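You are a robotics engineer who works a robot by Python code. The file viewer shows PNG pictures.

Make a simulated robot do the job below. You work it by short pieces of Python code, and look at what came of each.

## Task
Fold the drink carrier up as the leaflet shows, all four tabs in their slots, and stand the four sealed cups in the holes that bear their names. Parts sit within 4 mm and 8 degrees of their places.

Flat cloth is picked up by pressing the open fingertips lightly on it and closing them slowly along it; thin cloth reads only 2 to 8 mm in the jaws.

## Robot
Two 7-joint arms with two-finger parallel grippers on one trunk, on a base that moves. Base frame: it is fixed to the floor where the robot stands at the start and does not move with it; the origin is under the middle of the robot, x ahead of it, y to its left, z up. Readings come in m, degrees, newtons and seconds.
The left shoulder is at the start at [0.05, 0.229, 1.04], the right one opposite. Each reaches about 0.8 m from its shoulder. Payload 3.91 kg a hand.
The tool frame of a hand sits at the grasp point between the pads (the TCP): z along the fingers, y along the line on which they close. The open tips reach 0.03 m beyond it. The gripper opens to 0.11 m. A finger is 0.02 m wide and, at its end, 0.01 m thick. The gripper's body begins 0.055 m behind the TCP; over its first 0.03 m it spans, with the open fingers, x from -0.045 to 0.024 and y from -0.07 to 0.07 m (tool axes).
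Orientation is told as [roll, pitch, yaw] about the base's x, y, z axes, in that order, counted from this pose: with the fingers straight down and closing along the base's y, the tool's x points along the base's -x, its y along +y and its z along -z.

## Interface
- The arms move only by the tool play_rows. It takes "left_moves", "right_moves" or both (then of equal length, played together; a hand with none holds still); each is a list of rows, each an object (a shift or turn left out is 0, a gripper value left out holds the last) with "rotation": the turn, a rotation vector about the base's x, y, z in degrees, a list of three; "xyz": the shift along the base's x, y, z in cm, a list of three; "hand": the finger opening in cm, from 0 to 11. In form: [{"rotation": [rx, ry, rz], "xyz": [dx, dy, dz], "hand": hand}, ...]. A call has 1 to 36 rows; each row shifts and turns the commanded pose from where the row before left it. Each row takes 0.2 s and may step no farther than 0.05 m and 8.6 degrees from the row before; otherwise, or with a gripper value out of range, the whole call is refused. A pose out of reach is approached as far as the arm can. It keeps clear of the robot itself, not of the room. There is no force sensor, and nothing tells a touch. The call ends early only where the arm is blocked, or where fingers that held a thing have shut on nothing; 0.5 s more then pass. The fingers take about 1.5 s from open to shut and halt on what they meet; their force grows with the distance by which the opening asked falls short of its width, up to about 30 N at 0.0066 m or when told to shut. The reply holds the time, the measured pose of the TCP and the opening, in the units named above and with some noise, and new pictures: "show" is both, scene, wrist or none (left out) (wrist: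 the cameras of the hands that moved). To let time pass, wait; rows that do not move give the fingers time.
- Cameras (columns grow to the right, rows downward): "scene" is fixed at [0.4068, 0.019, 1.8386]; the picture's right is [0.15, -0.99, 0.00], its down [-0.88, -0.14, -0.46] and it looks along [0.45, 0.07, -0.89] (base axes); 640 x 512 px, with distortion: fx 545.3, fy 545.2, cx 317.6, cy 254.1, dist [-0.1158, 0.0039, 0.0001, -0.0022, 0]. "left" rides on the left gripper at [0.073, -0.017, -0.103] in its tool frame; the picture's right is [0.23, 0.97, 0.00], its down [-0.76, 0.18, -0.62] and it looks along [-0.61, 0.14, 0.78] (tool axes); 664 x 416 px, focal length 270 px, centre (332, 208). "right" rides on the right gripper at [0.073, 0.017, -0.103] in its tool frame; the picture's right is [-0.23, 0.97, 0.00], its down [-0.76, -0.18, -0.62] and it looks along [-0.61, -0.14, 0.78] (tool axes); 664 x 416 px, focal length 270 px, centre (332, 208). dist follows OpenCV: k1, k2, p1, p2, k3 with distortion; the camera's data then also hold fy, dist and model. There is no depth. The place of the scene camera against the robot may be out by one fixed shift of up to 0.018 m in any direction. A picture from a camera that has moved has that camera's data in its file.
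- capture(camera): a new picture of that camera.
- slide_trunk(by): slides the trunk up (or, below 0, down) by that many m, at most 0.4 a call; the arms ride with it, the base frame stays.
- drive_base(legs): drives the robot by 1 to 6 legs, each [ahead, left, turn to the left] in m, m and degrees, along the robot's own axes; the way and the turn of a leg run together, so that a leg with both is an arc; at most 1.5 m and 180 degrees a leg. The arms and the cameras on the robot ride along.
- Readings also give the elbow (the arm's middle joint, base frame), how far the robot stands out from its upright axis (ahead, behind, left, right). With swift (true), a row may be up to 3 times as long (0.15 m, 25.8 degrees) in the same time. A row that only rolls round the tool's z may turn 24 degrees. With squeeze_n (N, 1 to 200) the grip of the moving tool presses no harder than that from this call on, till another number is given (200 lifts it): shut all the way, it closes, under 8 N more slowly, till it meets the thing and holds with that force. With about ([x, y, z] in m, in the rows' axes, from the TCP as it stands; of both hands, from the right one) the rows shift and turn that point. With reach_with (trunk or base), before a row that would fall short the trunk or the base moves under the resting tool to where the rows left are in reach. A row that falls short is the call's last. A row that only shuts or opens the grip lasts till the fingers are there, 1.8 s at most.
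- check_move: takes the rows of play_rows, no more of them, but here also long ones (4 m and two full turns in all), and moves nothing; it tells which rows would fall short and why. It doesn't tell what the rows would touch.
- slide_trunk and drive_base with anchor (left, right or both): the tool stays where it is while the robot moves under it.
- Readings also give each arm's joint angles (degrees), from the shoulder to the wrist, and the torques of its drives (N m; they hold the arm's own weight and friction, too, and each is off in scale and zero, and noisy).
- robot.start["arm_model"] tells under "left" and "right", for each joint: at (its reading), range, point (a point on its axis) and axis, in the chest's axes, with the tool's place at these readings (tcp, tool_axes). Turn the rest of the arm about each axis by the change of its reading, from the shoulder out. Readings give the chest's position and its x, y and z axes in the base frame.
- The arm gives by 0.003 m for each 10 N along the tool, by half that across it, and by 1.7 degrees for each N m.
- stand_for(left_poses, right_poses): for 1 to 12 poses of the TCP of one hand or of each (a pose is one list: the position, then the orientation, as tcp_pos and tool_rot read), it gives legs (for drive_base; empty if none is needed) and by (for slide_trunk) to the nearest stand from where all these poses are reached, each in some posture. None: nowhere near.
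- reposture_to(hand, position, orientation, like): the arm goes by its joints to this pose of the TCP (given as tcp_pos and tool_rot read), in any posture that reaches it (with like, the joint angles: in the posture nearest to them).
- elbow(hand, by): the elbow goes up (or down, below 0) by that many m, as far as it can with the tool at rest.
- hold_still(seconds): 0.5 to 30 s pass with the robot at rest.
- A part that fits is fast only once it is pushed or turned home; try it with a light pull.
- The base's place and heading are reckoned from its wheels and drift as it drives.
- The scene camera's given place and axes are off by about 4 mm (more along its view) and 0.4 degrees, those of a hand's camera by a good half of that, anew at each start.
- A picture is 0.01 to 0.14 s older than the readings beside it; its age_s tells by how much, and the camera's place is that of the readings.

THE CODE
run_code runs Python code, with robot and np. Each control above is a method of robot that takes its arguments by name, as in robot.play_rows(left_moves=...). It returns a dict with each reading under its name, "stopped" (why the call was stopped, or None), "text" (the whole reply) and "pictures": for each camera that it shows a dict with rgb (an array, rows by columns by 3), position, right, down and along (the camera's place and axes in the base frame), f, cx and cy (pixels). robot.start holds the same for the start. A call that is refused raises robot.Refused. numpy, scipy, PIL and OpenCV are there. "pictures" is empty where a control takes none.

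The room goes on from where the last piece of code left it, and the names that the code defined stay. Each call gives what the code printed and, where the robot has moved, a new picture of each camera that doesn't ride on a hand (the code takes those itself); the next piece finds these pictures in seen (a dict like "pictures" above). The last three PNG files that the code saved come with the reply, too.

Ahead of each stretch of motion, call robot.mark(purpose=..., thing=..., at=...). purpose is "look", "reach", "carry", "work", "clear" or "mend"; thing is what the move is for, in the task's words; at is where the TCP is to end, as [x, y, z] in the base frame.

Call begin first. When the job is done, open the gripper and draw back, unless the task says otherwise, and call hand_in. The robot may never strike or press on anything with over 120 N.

Request:
begin()

```text
The code runs in /workdir/runs/start0.
t: 0.0
left_tcp_pos: [0.3005, 0.1872, 1.0549]
left_tool_rot: [-0.1, 0.0, 0.1]
left_opening: 0.11
left_joint angles: [110.1, 50.3, -67.8, 123.3, -56.3, 112.3, -97.5]
left_joint torques: [8.21, -1.64, 3.58, -2.91, 0.06, -0.09, -0.01]
left_elbow: [0.245, 0.4583, 1.1197]
right_tcp_pos: [0.4114, -0.0626, 1.0348]
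right_tool_rot: [0.0, 0.0, 0.0]
right_opening: 0.1097
right_joint angles: [105.1, 23.1, -74.5, 95.6, -73.2, 109.3, -102.7]
right_joint torques: [11.88, 0.76, 5.44, -1.68, 0.07, -0.02, -0.03]
right_elbow: [0.3308, -0.3315, 1.1212]
trunk travel left (down, up): [-0.26, 0.243]
robot x, y, heading: [-0.0033, 0.0011, 0.1]
stands out: [0.457, 0.295, 0.523, 0.397]
chest position: [0.0008, 0.0003, 1.0392]
chest axes: [[1.0, 0.0, 0.0], [0.0, 1.0, 0.0], [0.0, 0.0, 1.0]]
at 0 s; pictures: scene
```

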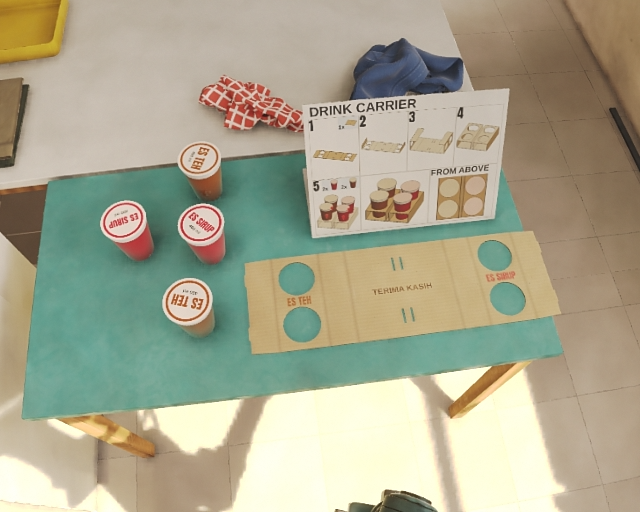

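```python
from PIL import Image
import cv2, json
s=robot.start
for k,v in s.items():
    if k not in('pictures','text'): print(k,v)
p=s['pictures']['scene']
print({k:v for k,v in p.items() if k!='rgb'})
im=Image.fromarray(p['rgb'])
im.crop((295,80,520,245)).resize((1350,990),Image.LANCZOS).save('a.png')
im.crop((235,220,570,365)).resize((1675,725),Image.LANCZOS).save('b.png')
print([m for m in dir(robot) if not m.startswith('_')])
```

```text
stopped None
t 0.0
left_tcp_pos [0.3005, 0.1872, 1.0549]
left_tool_rot [-0.1, 0.0, 0.1]
left_opening 0.11
left_joint angles [110.1, 50.3, -67.8, 123.3, -56.3, 112.3, -97.5]
left_joint torques [8.21, -1.64, 3.58, -2.91, 0.06, -0.09, -0.01]
left_elbow [0.245, 0.4583, 1.1197]
right_tcp_pos [0.4114, -0.0626, 1.0348]
right_tool_rot [0.0, 0.0, 0.0]
right_opening 0.1097
right_joint angles [105.1, 23.1, -74.5, 95.6, -73.2, 109.3, -102.7]
right_joint torques [11.88, 0.76, 5.44, -1.68, 0.07, -0.02, -0.03]
right_elbow [0.3308, -0.3315, 1.1212]
trunk travel left (down, up) [-0.26, 0.243]
robot x, y, heading [-0.0033, 0.0011, 0.1]
stands out [0.457, 0.295, 0.523, 0.397]
chest position [0.0008, 0.0003, 1.0392]
chest axes [[1.0, 0.0, 0.0], [0.0, 1.0, 0.0], [0.0, 0.0, 1.0]]
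arm_model {'left': {'at': [110.07, 50.33, -67.77, 123.31, -56.33, 112.32, -97.45], 'range': [[-66.0, 170.0], [-23.0, 147.0], [-147.0, 147.0], [2.0, 144.0], [-164.0, 164.0], [-115.0, 115.0], [-172.0, 172.0]], 'point': [[0.05, 0.1646, 0.0], [0.05, 0.229, 0.0], [0.1058, 0.3006, 0.0204], [0.2467, 0.4558, 0.0799], [0.2743, 0.3742, 0.1267], [0.2991, 0.1872, 0.2045], [0.2991, 0.1871, 0.1495]], 'axis': [[0.0, -1.0, 0.0], [-0.3431, 0.0, 0.9393], [-0.5997, -0.7697, -0.2191], [0.5911, -0.2415, -0.7696], [-0.1215, 0.9166, -0.381], [0.9913, 0.1314, -0.0001], [-0.0001, 0.0013, 1.0]], 'slides': [False, False, False, False, False, False, False], 'tcp': [0.2991, 0.1869, 0.0145], 'tool_axes': [[-1.0, -0.0017, -0.0001], [-0.0017, 1.0, -0.0013], [0.0001, -0.0013, -1.0]]}, 'right': {'at': [105.09, 23.15, -74.46, 95.63, -73.17, 109.34, -102.65], 'range': [[-66.0, 170.0], [-23.0, 147.0], [-147.0, 147.0], [2.0, 144.0], [-164.0, 164.0], [-115.0, 115.0], [-172.0, 172.0]], 'point': [[0.05, -0.1646, 0.0], [0.05, -0.229, 0.0], [0.1326, -0.2656, 0.0223], [0.3311, -0.3331, 0.0813], [0.3693, -0.2509, 0.1187], [0.4116, -0.0632, 0.1864], [0.4116, -0.0631, 0.1314]], 'axis': [[0.0, -1.0, 0.0], [0.2603, 0.0, -0.9655], [0.8878, -0.3931, 0.2393], [-0.3524, -0.2463, 0.9029], [0.2074, 0.9202, 0.332], [-0.9755, 0.2199, -0.0001], [0.0003, 0.0008, -1.0]], 'slides': [False, False, False, False, False, False, False], 'tcp': [0.4117, -0.063, -0.0036], 'tool_axes': [[-1.0, 0.0009, -0.0003], [0.0009, 1.0, 0.0008], [0.0003, 0.0008, -1.0]]}}
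{'position': array([0.4068, 0.019 , 1.8386]), 'right': array([ 0.1545, -0.988 ,  0.    ]), 'down': array([-0.8779, -0.1373, -0.4587]), 'along': array([ 0.4532,  0.0709, -0.8886]), 'f': 545.3, 'cx': 317.6, 'cy': 254.1, 'fy': 545.2, 'dist': array([-1.158e-01,  3.900e-03,  1.000e-04, -2.200e-03,  0.000e+00]), 'model': 'radial', 'age_s': 0.074}
['Refused', 'start']
at 0 s; pictures: a.png, b.png
```

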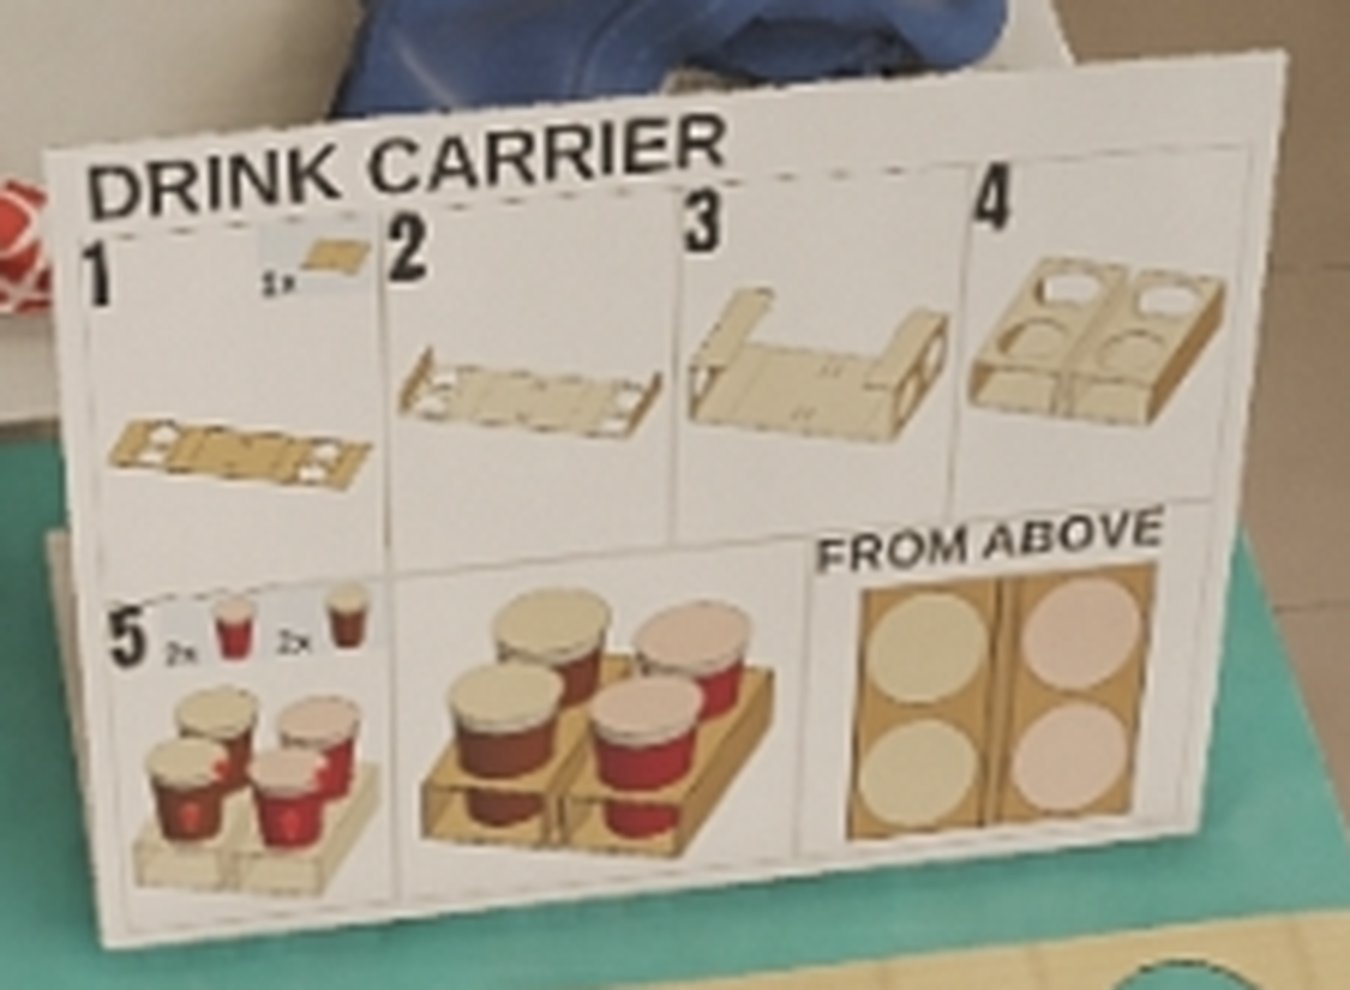

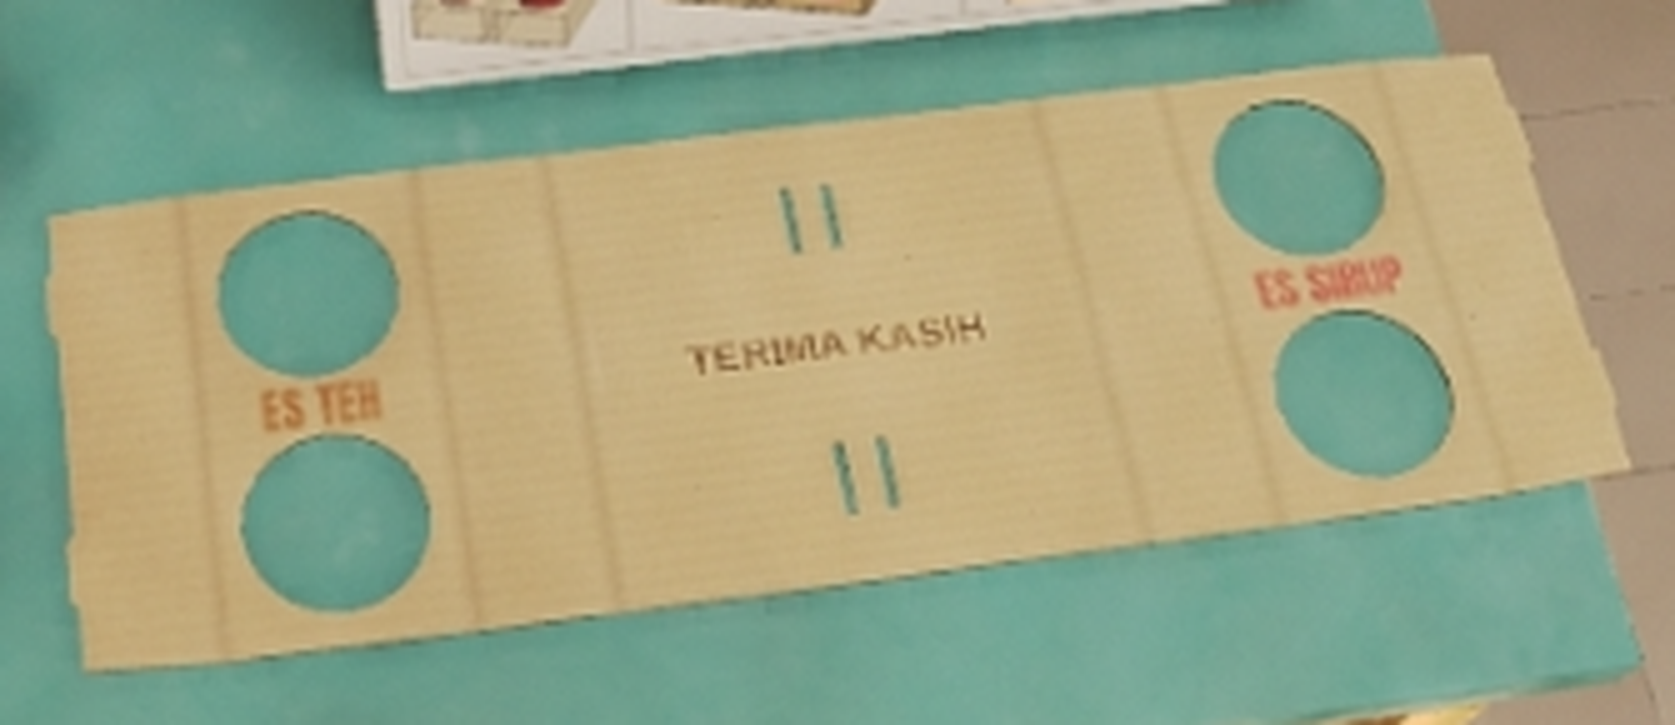

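```python
L0=robot.capture(camera='left'); R0=robot.capture(camera='right')
print(L0['text'])
pl=L0['pictures']['left']; pr=R0['pictures']['right']
for q in (pl,pr): print({k:v for k,v in q.items() if k!='rgb'})
Image.fromarray(pl['rgb']).resize((1328,832),Image.LANCZOS).save('a.png')
Image.fromarray(pr['rgb']).resize((1328,832),Image.LANCZOS).save('b.png')
ims=[robot.capture(camera='scene')['pictures']['scene']['rgb'].astype(float) for i in range(10)]
S0=np.mean(ims,0)
Image.fromarray(S0.astype(np.uint8)).resize((1600,1280),Image.LANCZOS).save('c.png')
```

```text
taken
{'position': array([0.2259, 0.1688, 1.1564]), 'right': array([-0.229 ,  0.9735, -0.0019]), 'down': array([0.7614, 0.1803, 0.6227]), 'along': array([ 0.6064,  0.1411, -0.7825]), 'f': 270.2, 'cx': 332.0, 'cy': 208.0, 'age_s': 0.032}
{'position': array([ 0.3387, -0.0459,  1.1389]), 'right': array([2.295e-01, 9.733e-01, 1.000e-04]), 'down': array([ 0.761 , -0.1795,  0.6234]), 'along': array([ 0.6067, -0.143 , -0.782 ]), 'f': 270.2, 'cx': 332.0, 'cy': 208.0, 'age_s': 0.028}
at 0 s; pictures: a.png, b.png, c.png
```

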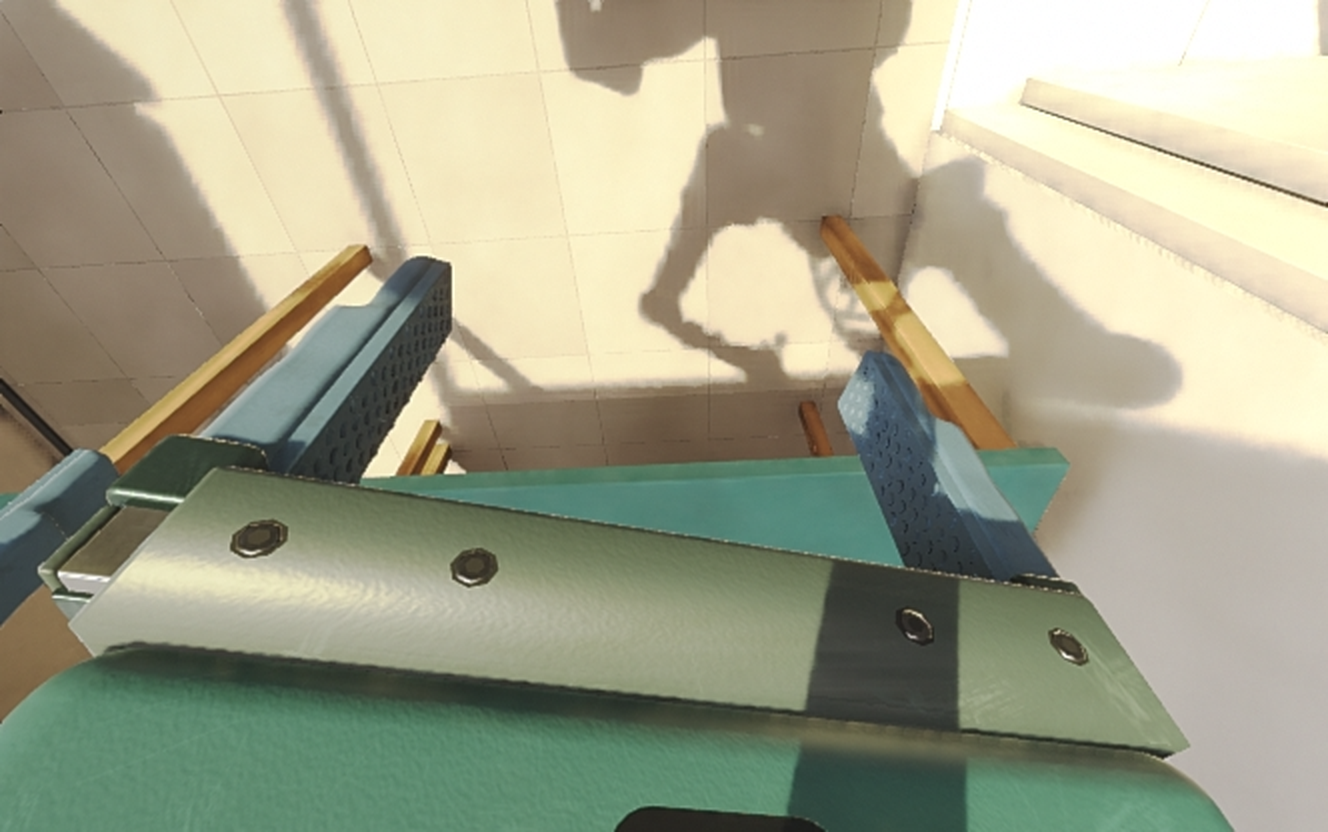

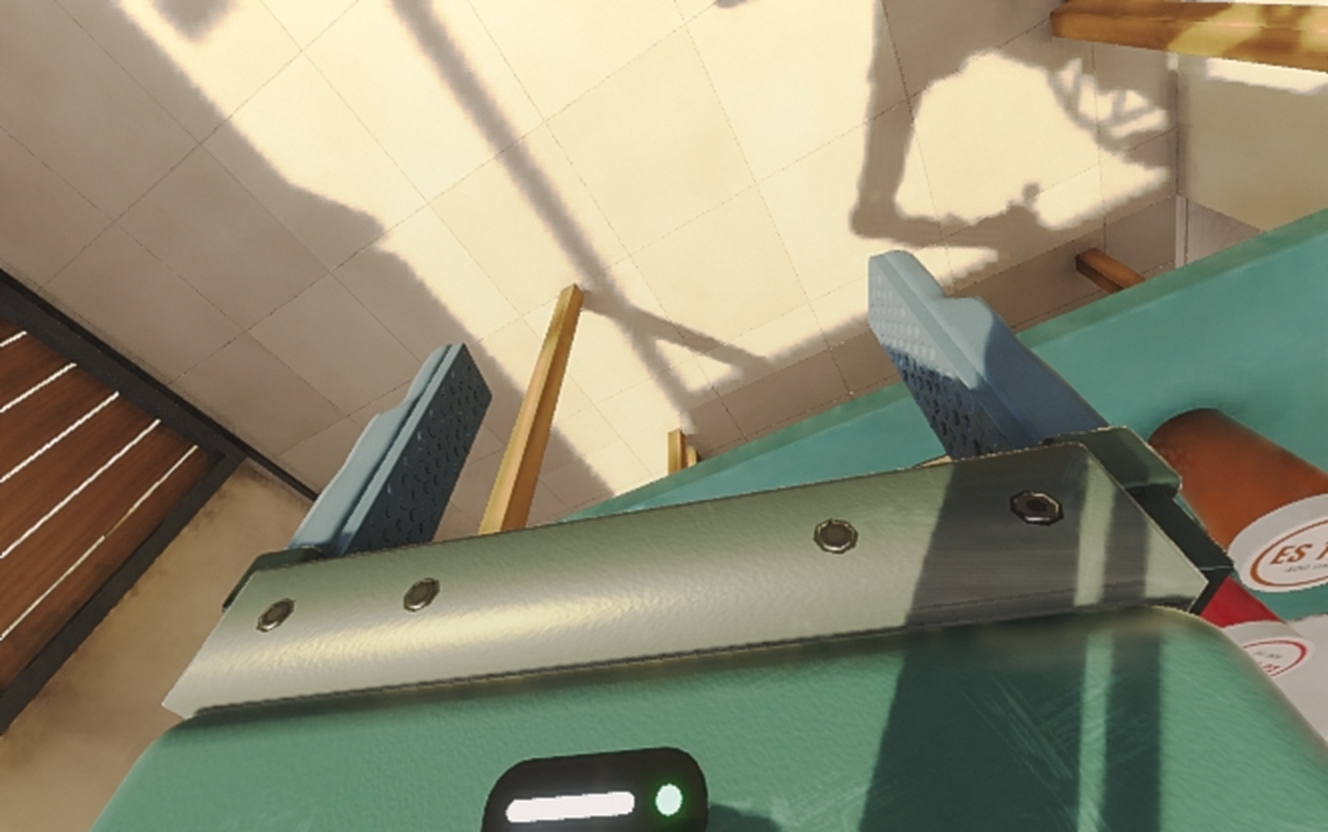

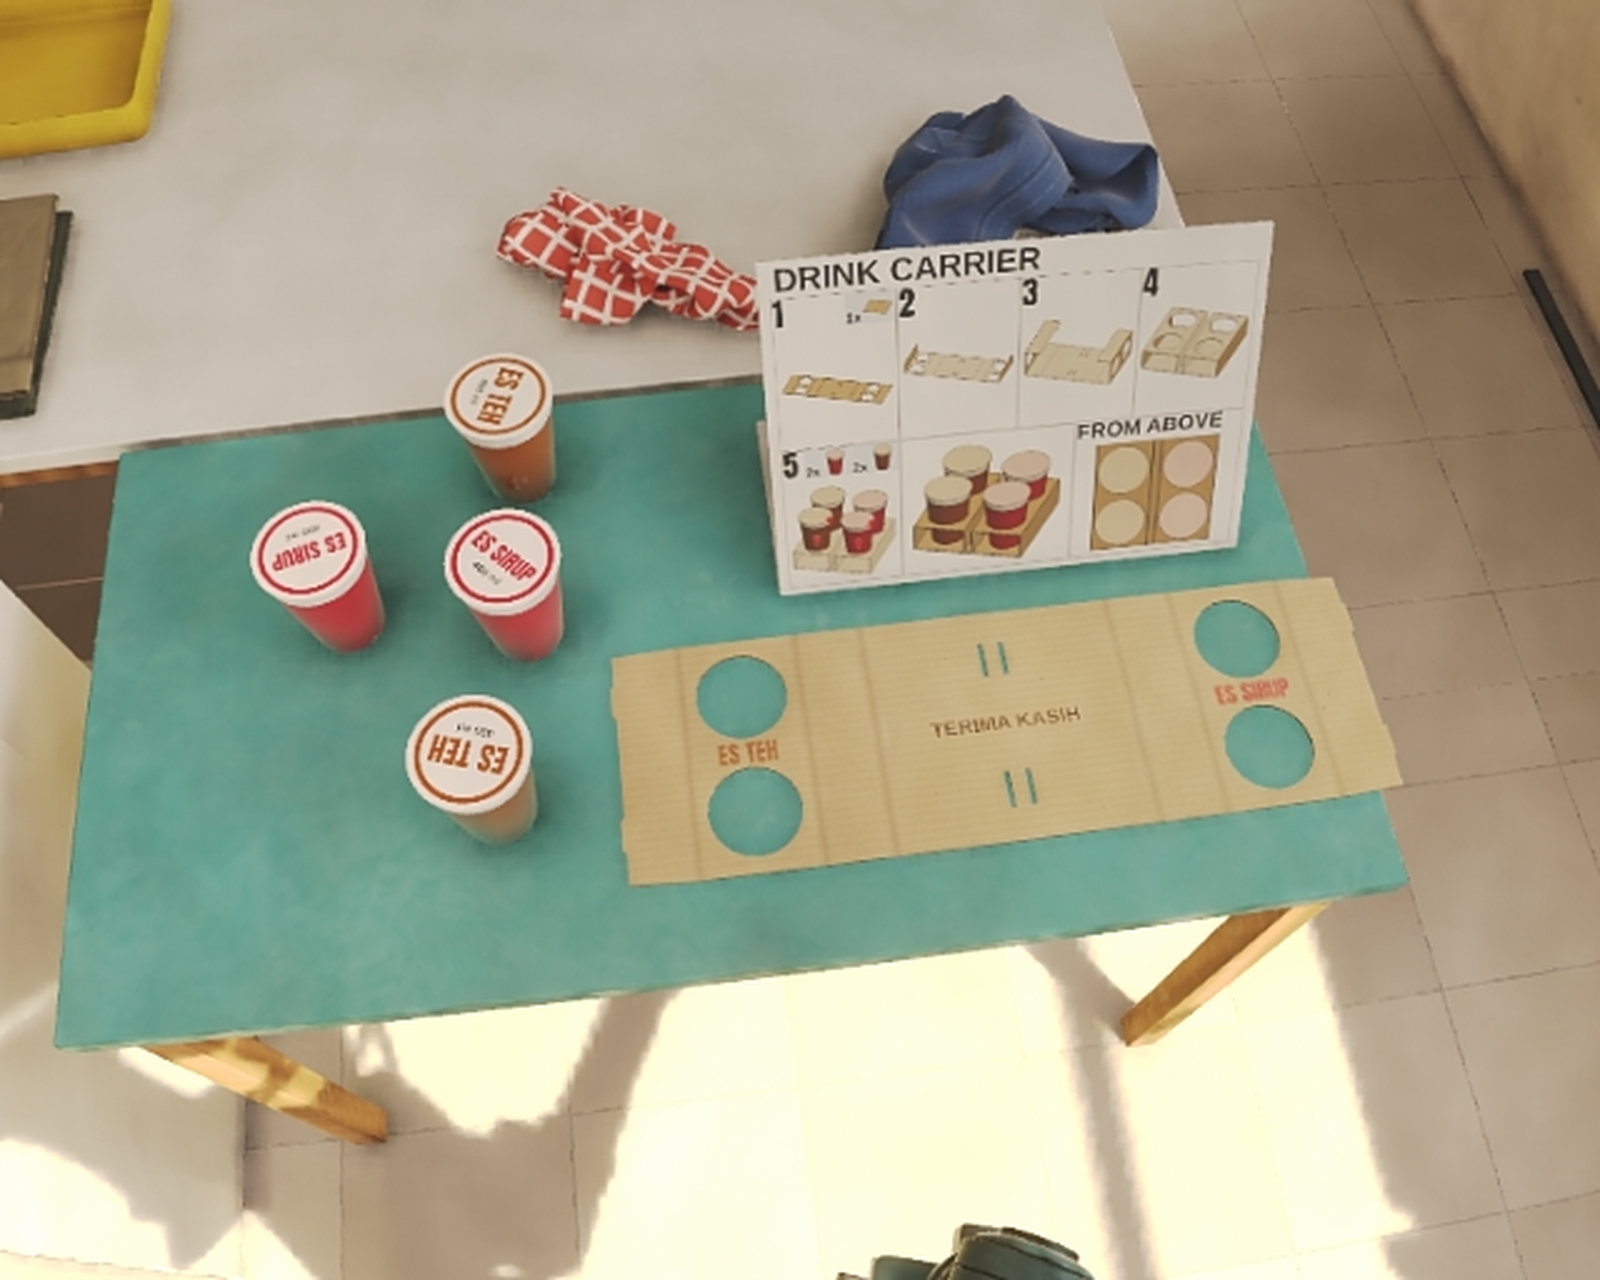

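```python
from scipy.spatial.transform import Rotation as Rot
from scipy.optimize import least_squares
np.set_printoptions(precision=4,suppress=True,linewidth=150)
SC=dict(robot.start['pictures']['scene'])
def Kof(c): return np.array([[c['f'],0,c['cx']],[0,c.get('fy',c['f']),c['cy']],[0,0,1.]])
def Dof(c): return np.array(c.get('dist',np.zeros(5)),float)
def ray(c,u,v):
    xy=cv2.undistortPointsIter(np.array([[[u,v]]],float),Kof(c),Dof(c),None,None,(3,50,1e-9))[0,0]
    d=xy[0]*np.array(c['right'])+xy[1]*np.array(c['down'])+np.array(c['along'])
    return np.array(c['position']),d/np.linalg.norm(d)
def onz(c,u,v,z):
    o,d=ray(c,u,v); return o+d*(z-o[2])/d[2]
def proj(c,P):
    P=np.atleast_2d(np.array(P,float))-np.array(c['position'])
    Q=P@np.array([c['right'],c['down'],c['along']]).T
    x=Q[:,0]/Q[:,2];y=Q[:,1]/Q[:,2];k1,k2,p1,p2,k3=Dof(c);r2=x*x+y*y
    f=1+k1*r2+k2*r2*r2
    xd=x*f+2*p1*x*y+p2*(r2+2*x*x); yd=y*f+p1*(r2+2*y*y)+2*p2*x*y
    return np.c_[c['f']*xd+c['cx'],c.get('fy',c['f'])*yd+c['cy']]
def tri(*obs):
    A=np.zeros((3,3));b=np.zeros(3);rs=[ray(*o) for o in obs]
    for o,d in rs:
        M=np.eye(3)-np.outer(d,d);A+=M;b+=M@o
    P=np.linalg.solve(A,b)
    return P,[float(np.linalg.norm(np.cross(P-o,d))) for o,d in rs]
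def crop(img,box,k,name):
    Image.fromarray(np.clip(img,0,255).astype(np.uint8)).crop(box).resize(((box[2]-box[0])*k,(box[3]-box[1])*k),Image.BICUBIC).save(name)
print(tri((SC,56/2.5-.5,1043/2.5-.5),(pl,1069/2-.5,463/2-.5)))
print('leg', tri((SC,1130/2.5,1045/2.5),(pl,362/2,246/2),(pr,575/2,285/2)))
print('leg', tri((SC,385/2.5,1142/2.5),(pl,830/2,216/2),(pr,1053/2,15/2)))
print(tri((SC,468/2.5,750/2.5),(pr,1330/2,545/2)))
```

```text
(array([0.4976, 0.6371, 0.7638]), [0.0065200655439830325, 0.0065200655439829796])
leg (array([ 0.801 , -0.3645,  0.019 ]), [0.005042908929706337, 0.0015940696565455497, 0.006524368027338047])
leg (array([ 0.5263,  0.5909, -0.0129]), [0.010920227874393654, 0.011146680126224828, 0.0045418275251960126])
(array([0.7447, 0.3252, 0.9031]), [0.009499464350012428, 0.009499464350012681])
at 0 s; pictures: none, as the robot has not moved
```

```python
def topview(c,img,z,x0,x1,y0,y1,res,name=None,grid=0.05):
    xs=np.arange(x1,x0,-res); ys=np.arange(y1,y0,-res)
    X,Y=np.meshgrid(xs,ys,indexing='ij')
    uv=proj(c,np.c_[X.ravel(),Y.ravel(),np.full(X.size,z)]).astype(np.float32)
    o=cv2.remap(np.clip(img,0,255).astype(np.uint8),uv[:,0].reshape(X.shape),uv[:,1].reshape(X.shape),cv2.INTER_CUBIC)
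    if grid:
        for x in np.arange(np.ceil(x0/grid)*grid,x1,grid):
            r=int(round((x1-x)/res)); cv2.line(o,(0,r),(12,r),(0,0,0),1); cv2.putText(o,'%.2f'%x,(14,r+4),0,0.4,(0,0,0),1)
            for y in np.arange(np.ceil(y0/grid)*grid,y1,grid):
                cv2.circle(o,(int(round((y1-y)/res)),r),1,(0,0,255),-1)
        for y in np.arange(np.ceil(y0/grid)*grid,y1,grid):
            cc=int(round((y1-y)/res)); cv2.line(o,(cc,0),(cc,12),(0,0,0),1); cv2.putText(o,'%.2f'%y,(cc-15,24),0,0.4,(0,0,0),1)
    if name: Image.fromarray(o).save(name)
    return o
topview(SC,S0,0.76,0.45,1.35,-0.55,0.7,0.0008,'a.png')
for n,(u,v) in dict(fl=(630,885),bl=(611,659),br=(1332,577),fr=(1402,784),tfl=(56,1043),tfr=(1408,878),tbl=(122,453),lfl=(780,596),lfr=(1238,546)).items():
    print(n,onz(SC,u/2.5-.5,v/2.5-.5,0.76))
crop(S0,(235,250,345,365),12,'b.png')
crop(S0,(465,220,575,330),12,'c.png')
```

```text
fl [0.7101 0.2031 0.76  ]
bl [0.9096 0.2625 0.76  ]
br [ 1.0957 -0.3793  0.76  ]
fr [ 0.8962 -0.4368  0.76  ]
tfl [0.5023 0.6339 0.76  ]
tfr [ 0.8111 -0.4389  0.76  ]
tbl [1.056  0.7932 0.76  ]
lfl [0.9955 0.1251 0.76  ]
lfr [ 1.1152 -0.29    0.76  ]
at 0 s; pictures: a.png, b.png, c.png
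```

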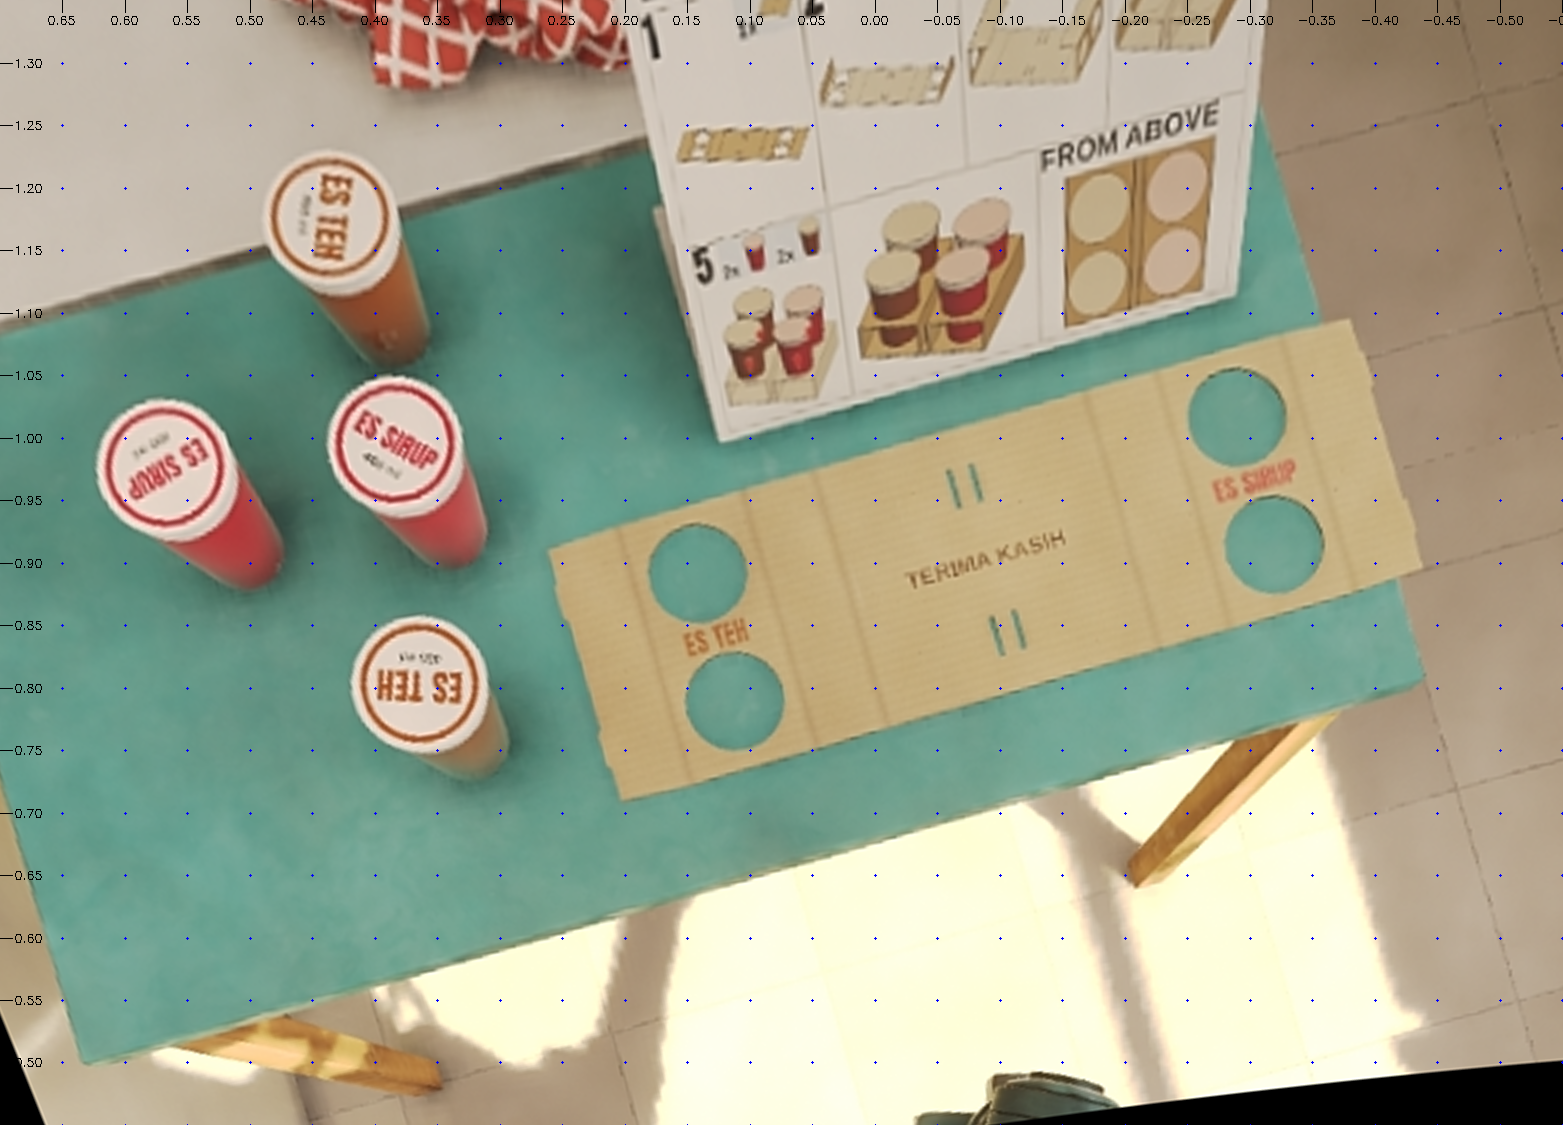

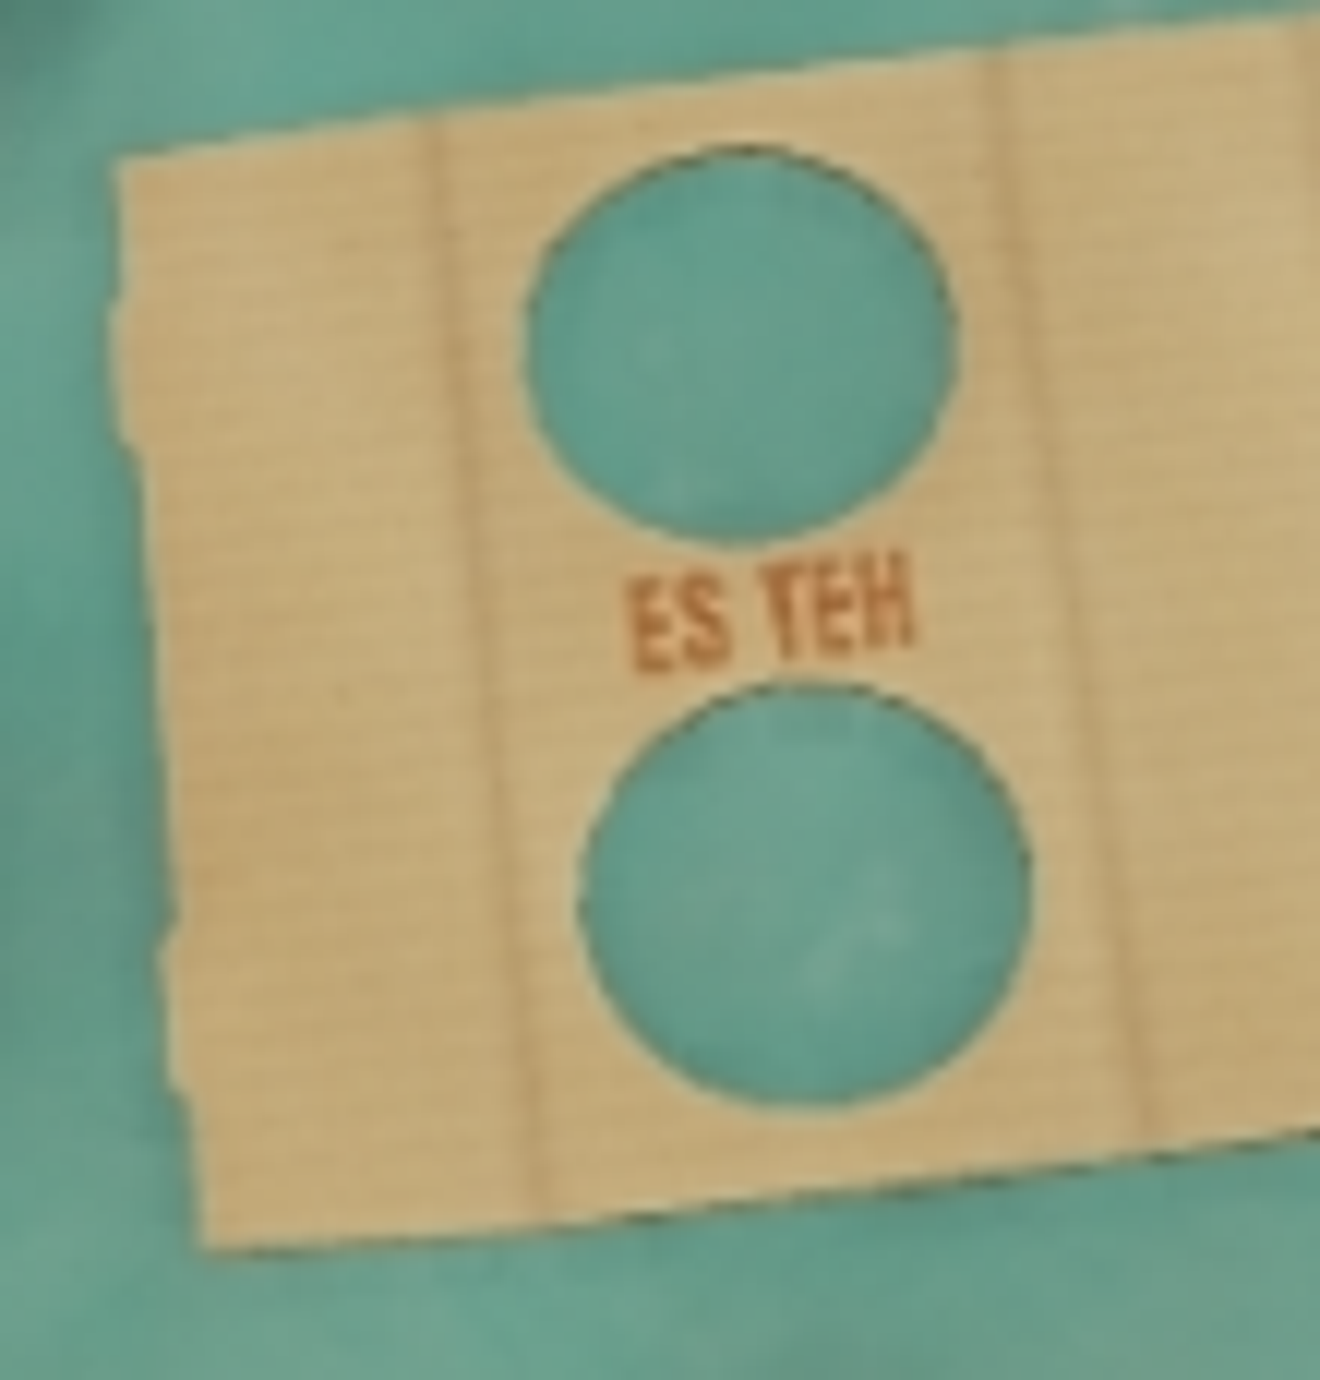

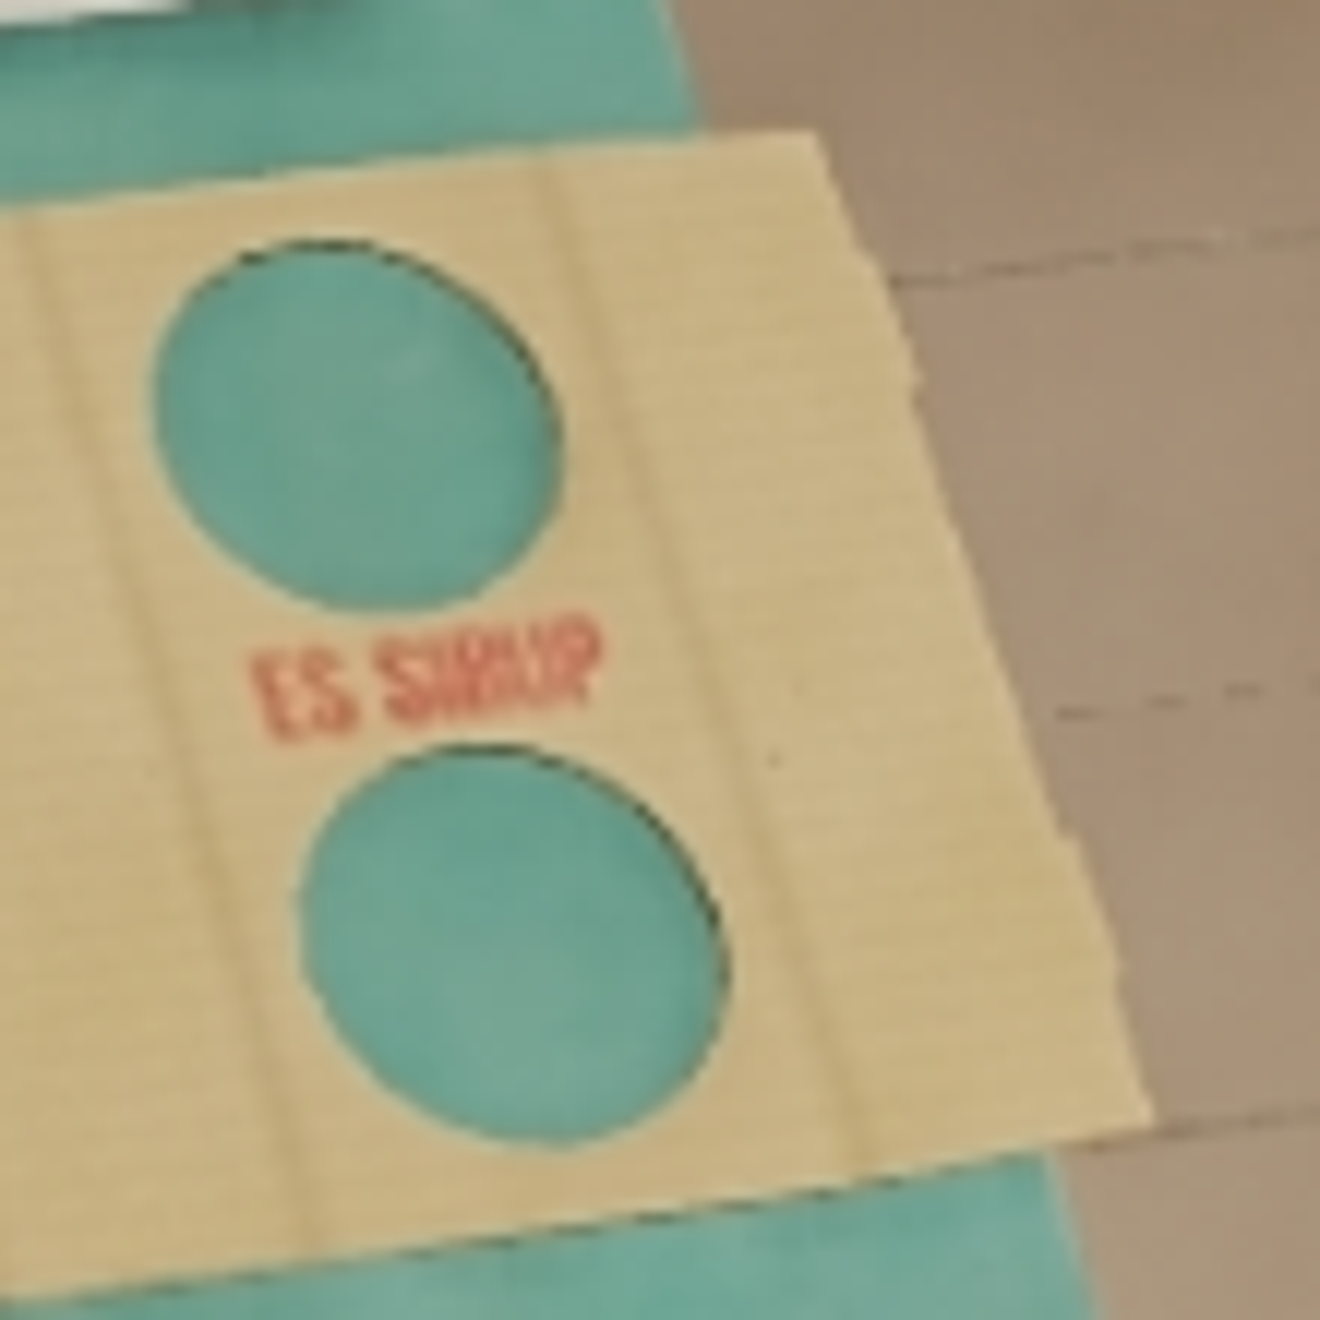

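```python
TH=np.radians(16.2); ZT=0.76
O=np.array([0.902,-0.088,ZT])
def mkframe():
    global U,V,RW
    U=np.array([np.cos(TH),np.sin(TH),0]);V=np.array([-np.sin(TH),np.cos(TH),0]);RW=np.c_[U,V,[0,0,1]]
mkframe()
def W(p): return O+np.array(p,float)@RW.T
def C(P): return (np.array(P,float)-O)@RW
def topc(c,img,h,u0,u1,v0,v1,res,name=None,grid=0.05):
    xs=np.arange(u1,u0,-res); ys=np.arange(v1,v0,-res)
    X,Y=np.meshgrid(xs,ys,indexing='ij')
    uv=proj(c,W(np.c_[X.ravel(),Y.ravel(),np.full(X.size,h)])).astype(np.float32)
    o=cv2.remap(np.clip(img,0,255).astype(np.uint8),uv[:,0].reshape(X.shape),uv[:,1].reshape(X.shape),cv2.INTER_CUBIC)
    raw=o.copy()
    if grid:
        for x in np.arange(np.ceil(u0/grid)*grid,u1,grid):
            r=int(round((u1-x)/res)); cv2.putText(o,'%.2f'%x,(2,r+4),0,0.4,(0,0,0),1)
            for y in np.arange(np.ceil(v0/grid)*grid,v1,grid):
                cv2.circle(o,(int(round((v1-y)/res)),r),1,(0,0,255),-1)
        for y in np.arange(np.ceil(v0/grid)*grid,v1,grid):
            cc=int(round((v1-y)/res)); cv2.putText(o,'%.2f'%y,(cc-15,12),0,0.4,(0,0,0),1)
    if name: Image.fromarray(o).save(name)
    return raw,xs,ys
raw,xs,ys=topc(SC,S0,0,-0.2,0.2,-0.4,0.4,0.0005,'a.png')
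g=raw[...,0].astype(float)-raw[...,1]
from scipy.signal import find_peaks
from scipy.ndimage import gaussian_filter1d as gf
for ua,ub in [(0.093,0.1),(-0.1,-0.093),(0.05,0.07),(-0.07,-0.05)]:
    pr_=raw[(xs>ua)&(xs<ub)].astype(float).mean(0)[:,0]
    d=gf(pr_,20)-gf(pr_,2); pk,_=find_peaks(d,height=2.5); print(ua,ys[pk])
for v in [0.33,0.31,0.29,0.27,0.2,0.1,0,-0.1,-0.2,-0.27,-0.29,-0.305]:
    col=raw[:,np.argmin(abs(ys-v))-4:np.argmin(abs(ys-v))+5,0].astype(float).mean(1); d=gf(col,2,order=1)
    m=(xs<0.125)&(xs>0.097); m2=(xs>-0.125)&(xs<-0.096)
    print(v,xs[m][np.argmax(d[m])].round(4),xs[m2][np.argmin(d[m2])].round(4))
print(C(SC['position']))
```

```text
0.093 [ 0.3905  0.3375  0.2755  0.224   0.1715  0.1125 -0.1135 -0.1735 -0.225  -0.277  -0.3365]
-0.1 [ 0.337   0.2755  0.1705  0.1115 -0.114  -0.1735 -0.223  -0.278  -0.337 ]
0.05 [ 0.3405  0.2585  0.189   0.112   0.008  -0.01   -0.114  -0.1915 -0.2605 -0.34  ]
-0.07 [ 0.34    0.258   0.19    0.112   0.008  -0.0105 -0.1145 -0.1915 -0.2615 -0.3405]
0.33 0.106 -0.1035
0.31 0.107 -0.1045
0.29 0.108 -0.106
0.27 0.1085 -0.1065
0.2 0.109 -0.1065
0.1 0.1075 -0.1065
0 0.1085 -0.1065
-0.1 0.108 -0.106
-0.2 0.1075 -0.106
-0.27 0.1085 -0.1065
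-0.29 0.1075 -0.106
-0.305 0.106 -0.1045
[-0.4457  0.2409  1.0786]
at 0 s; pictures: a.png
```

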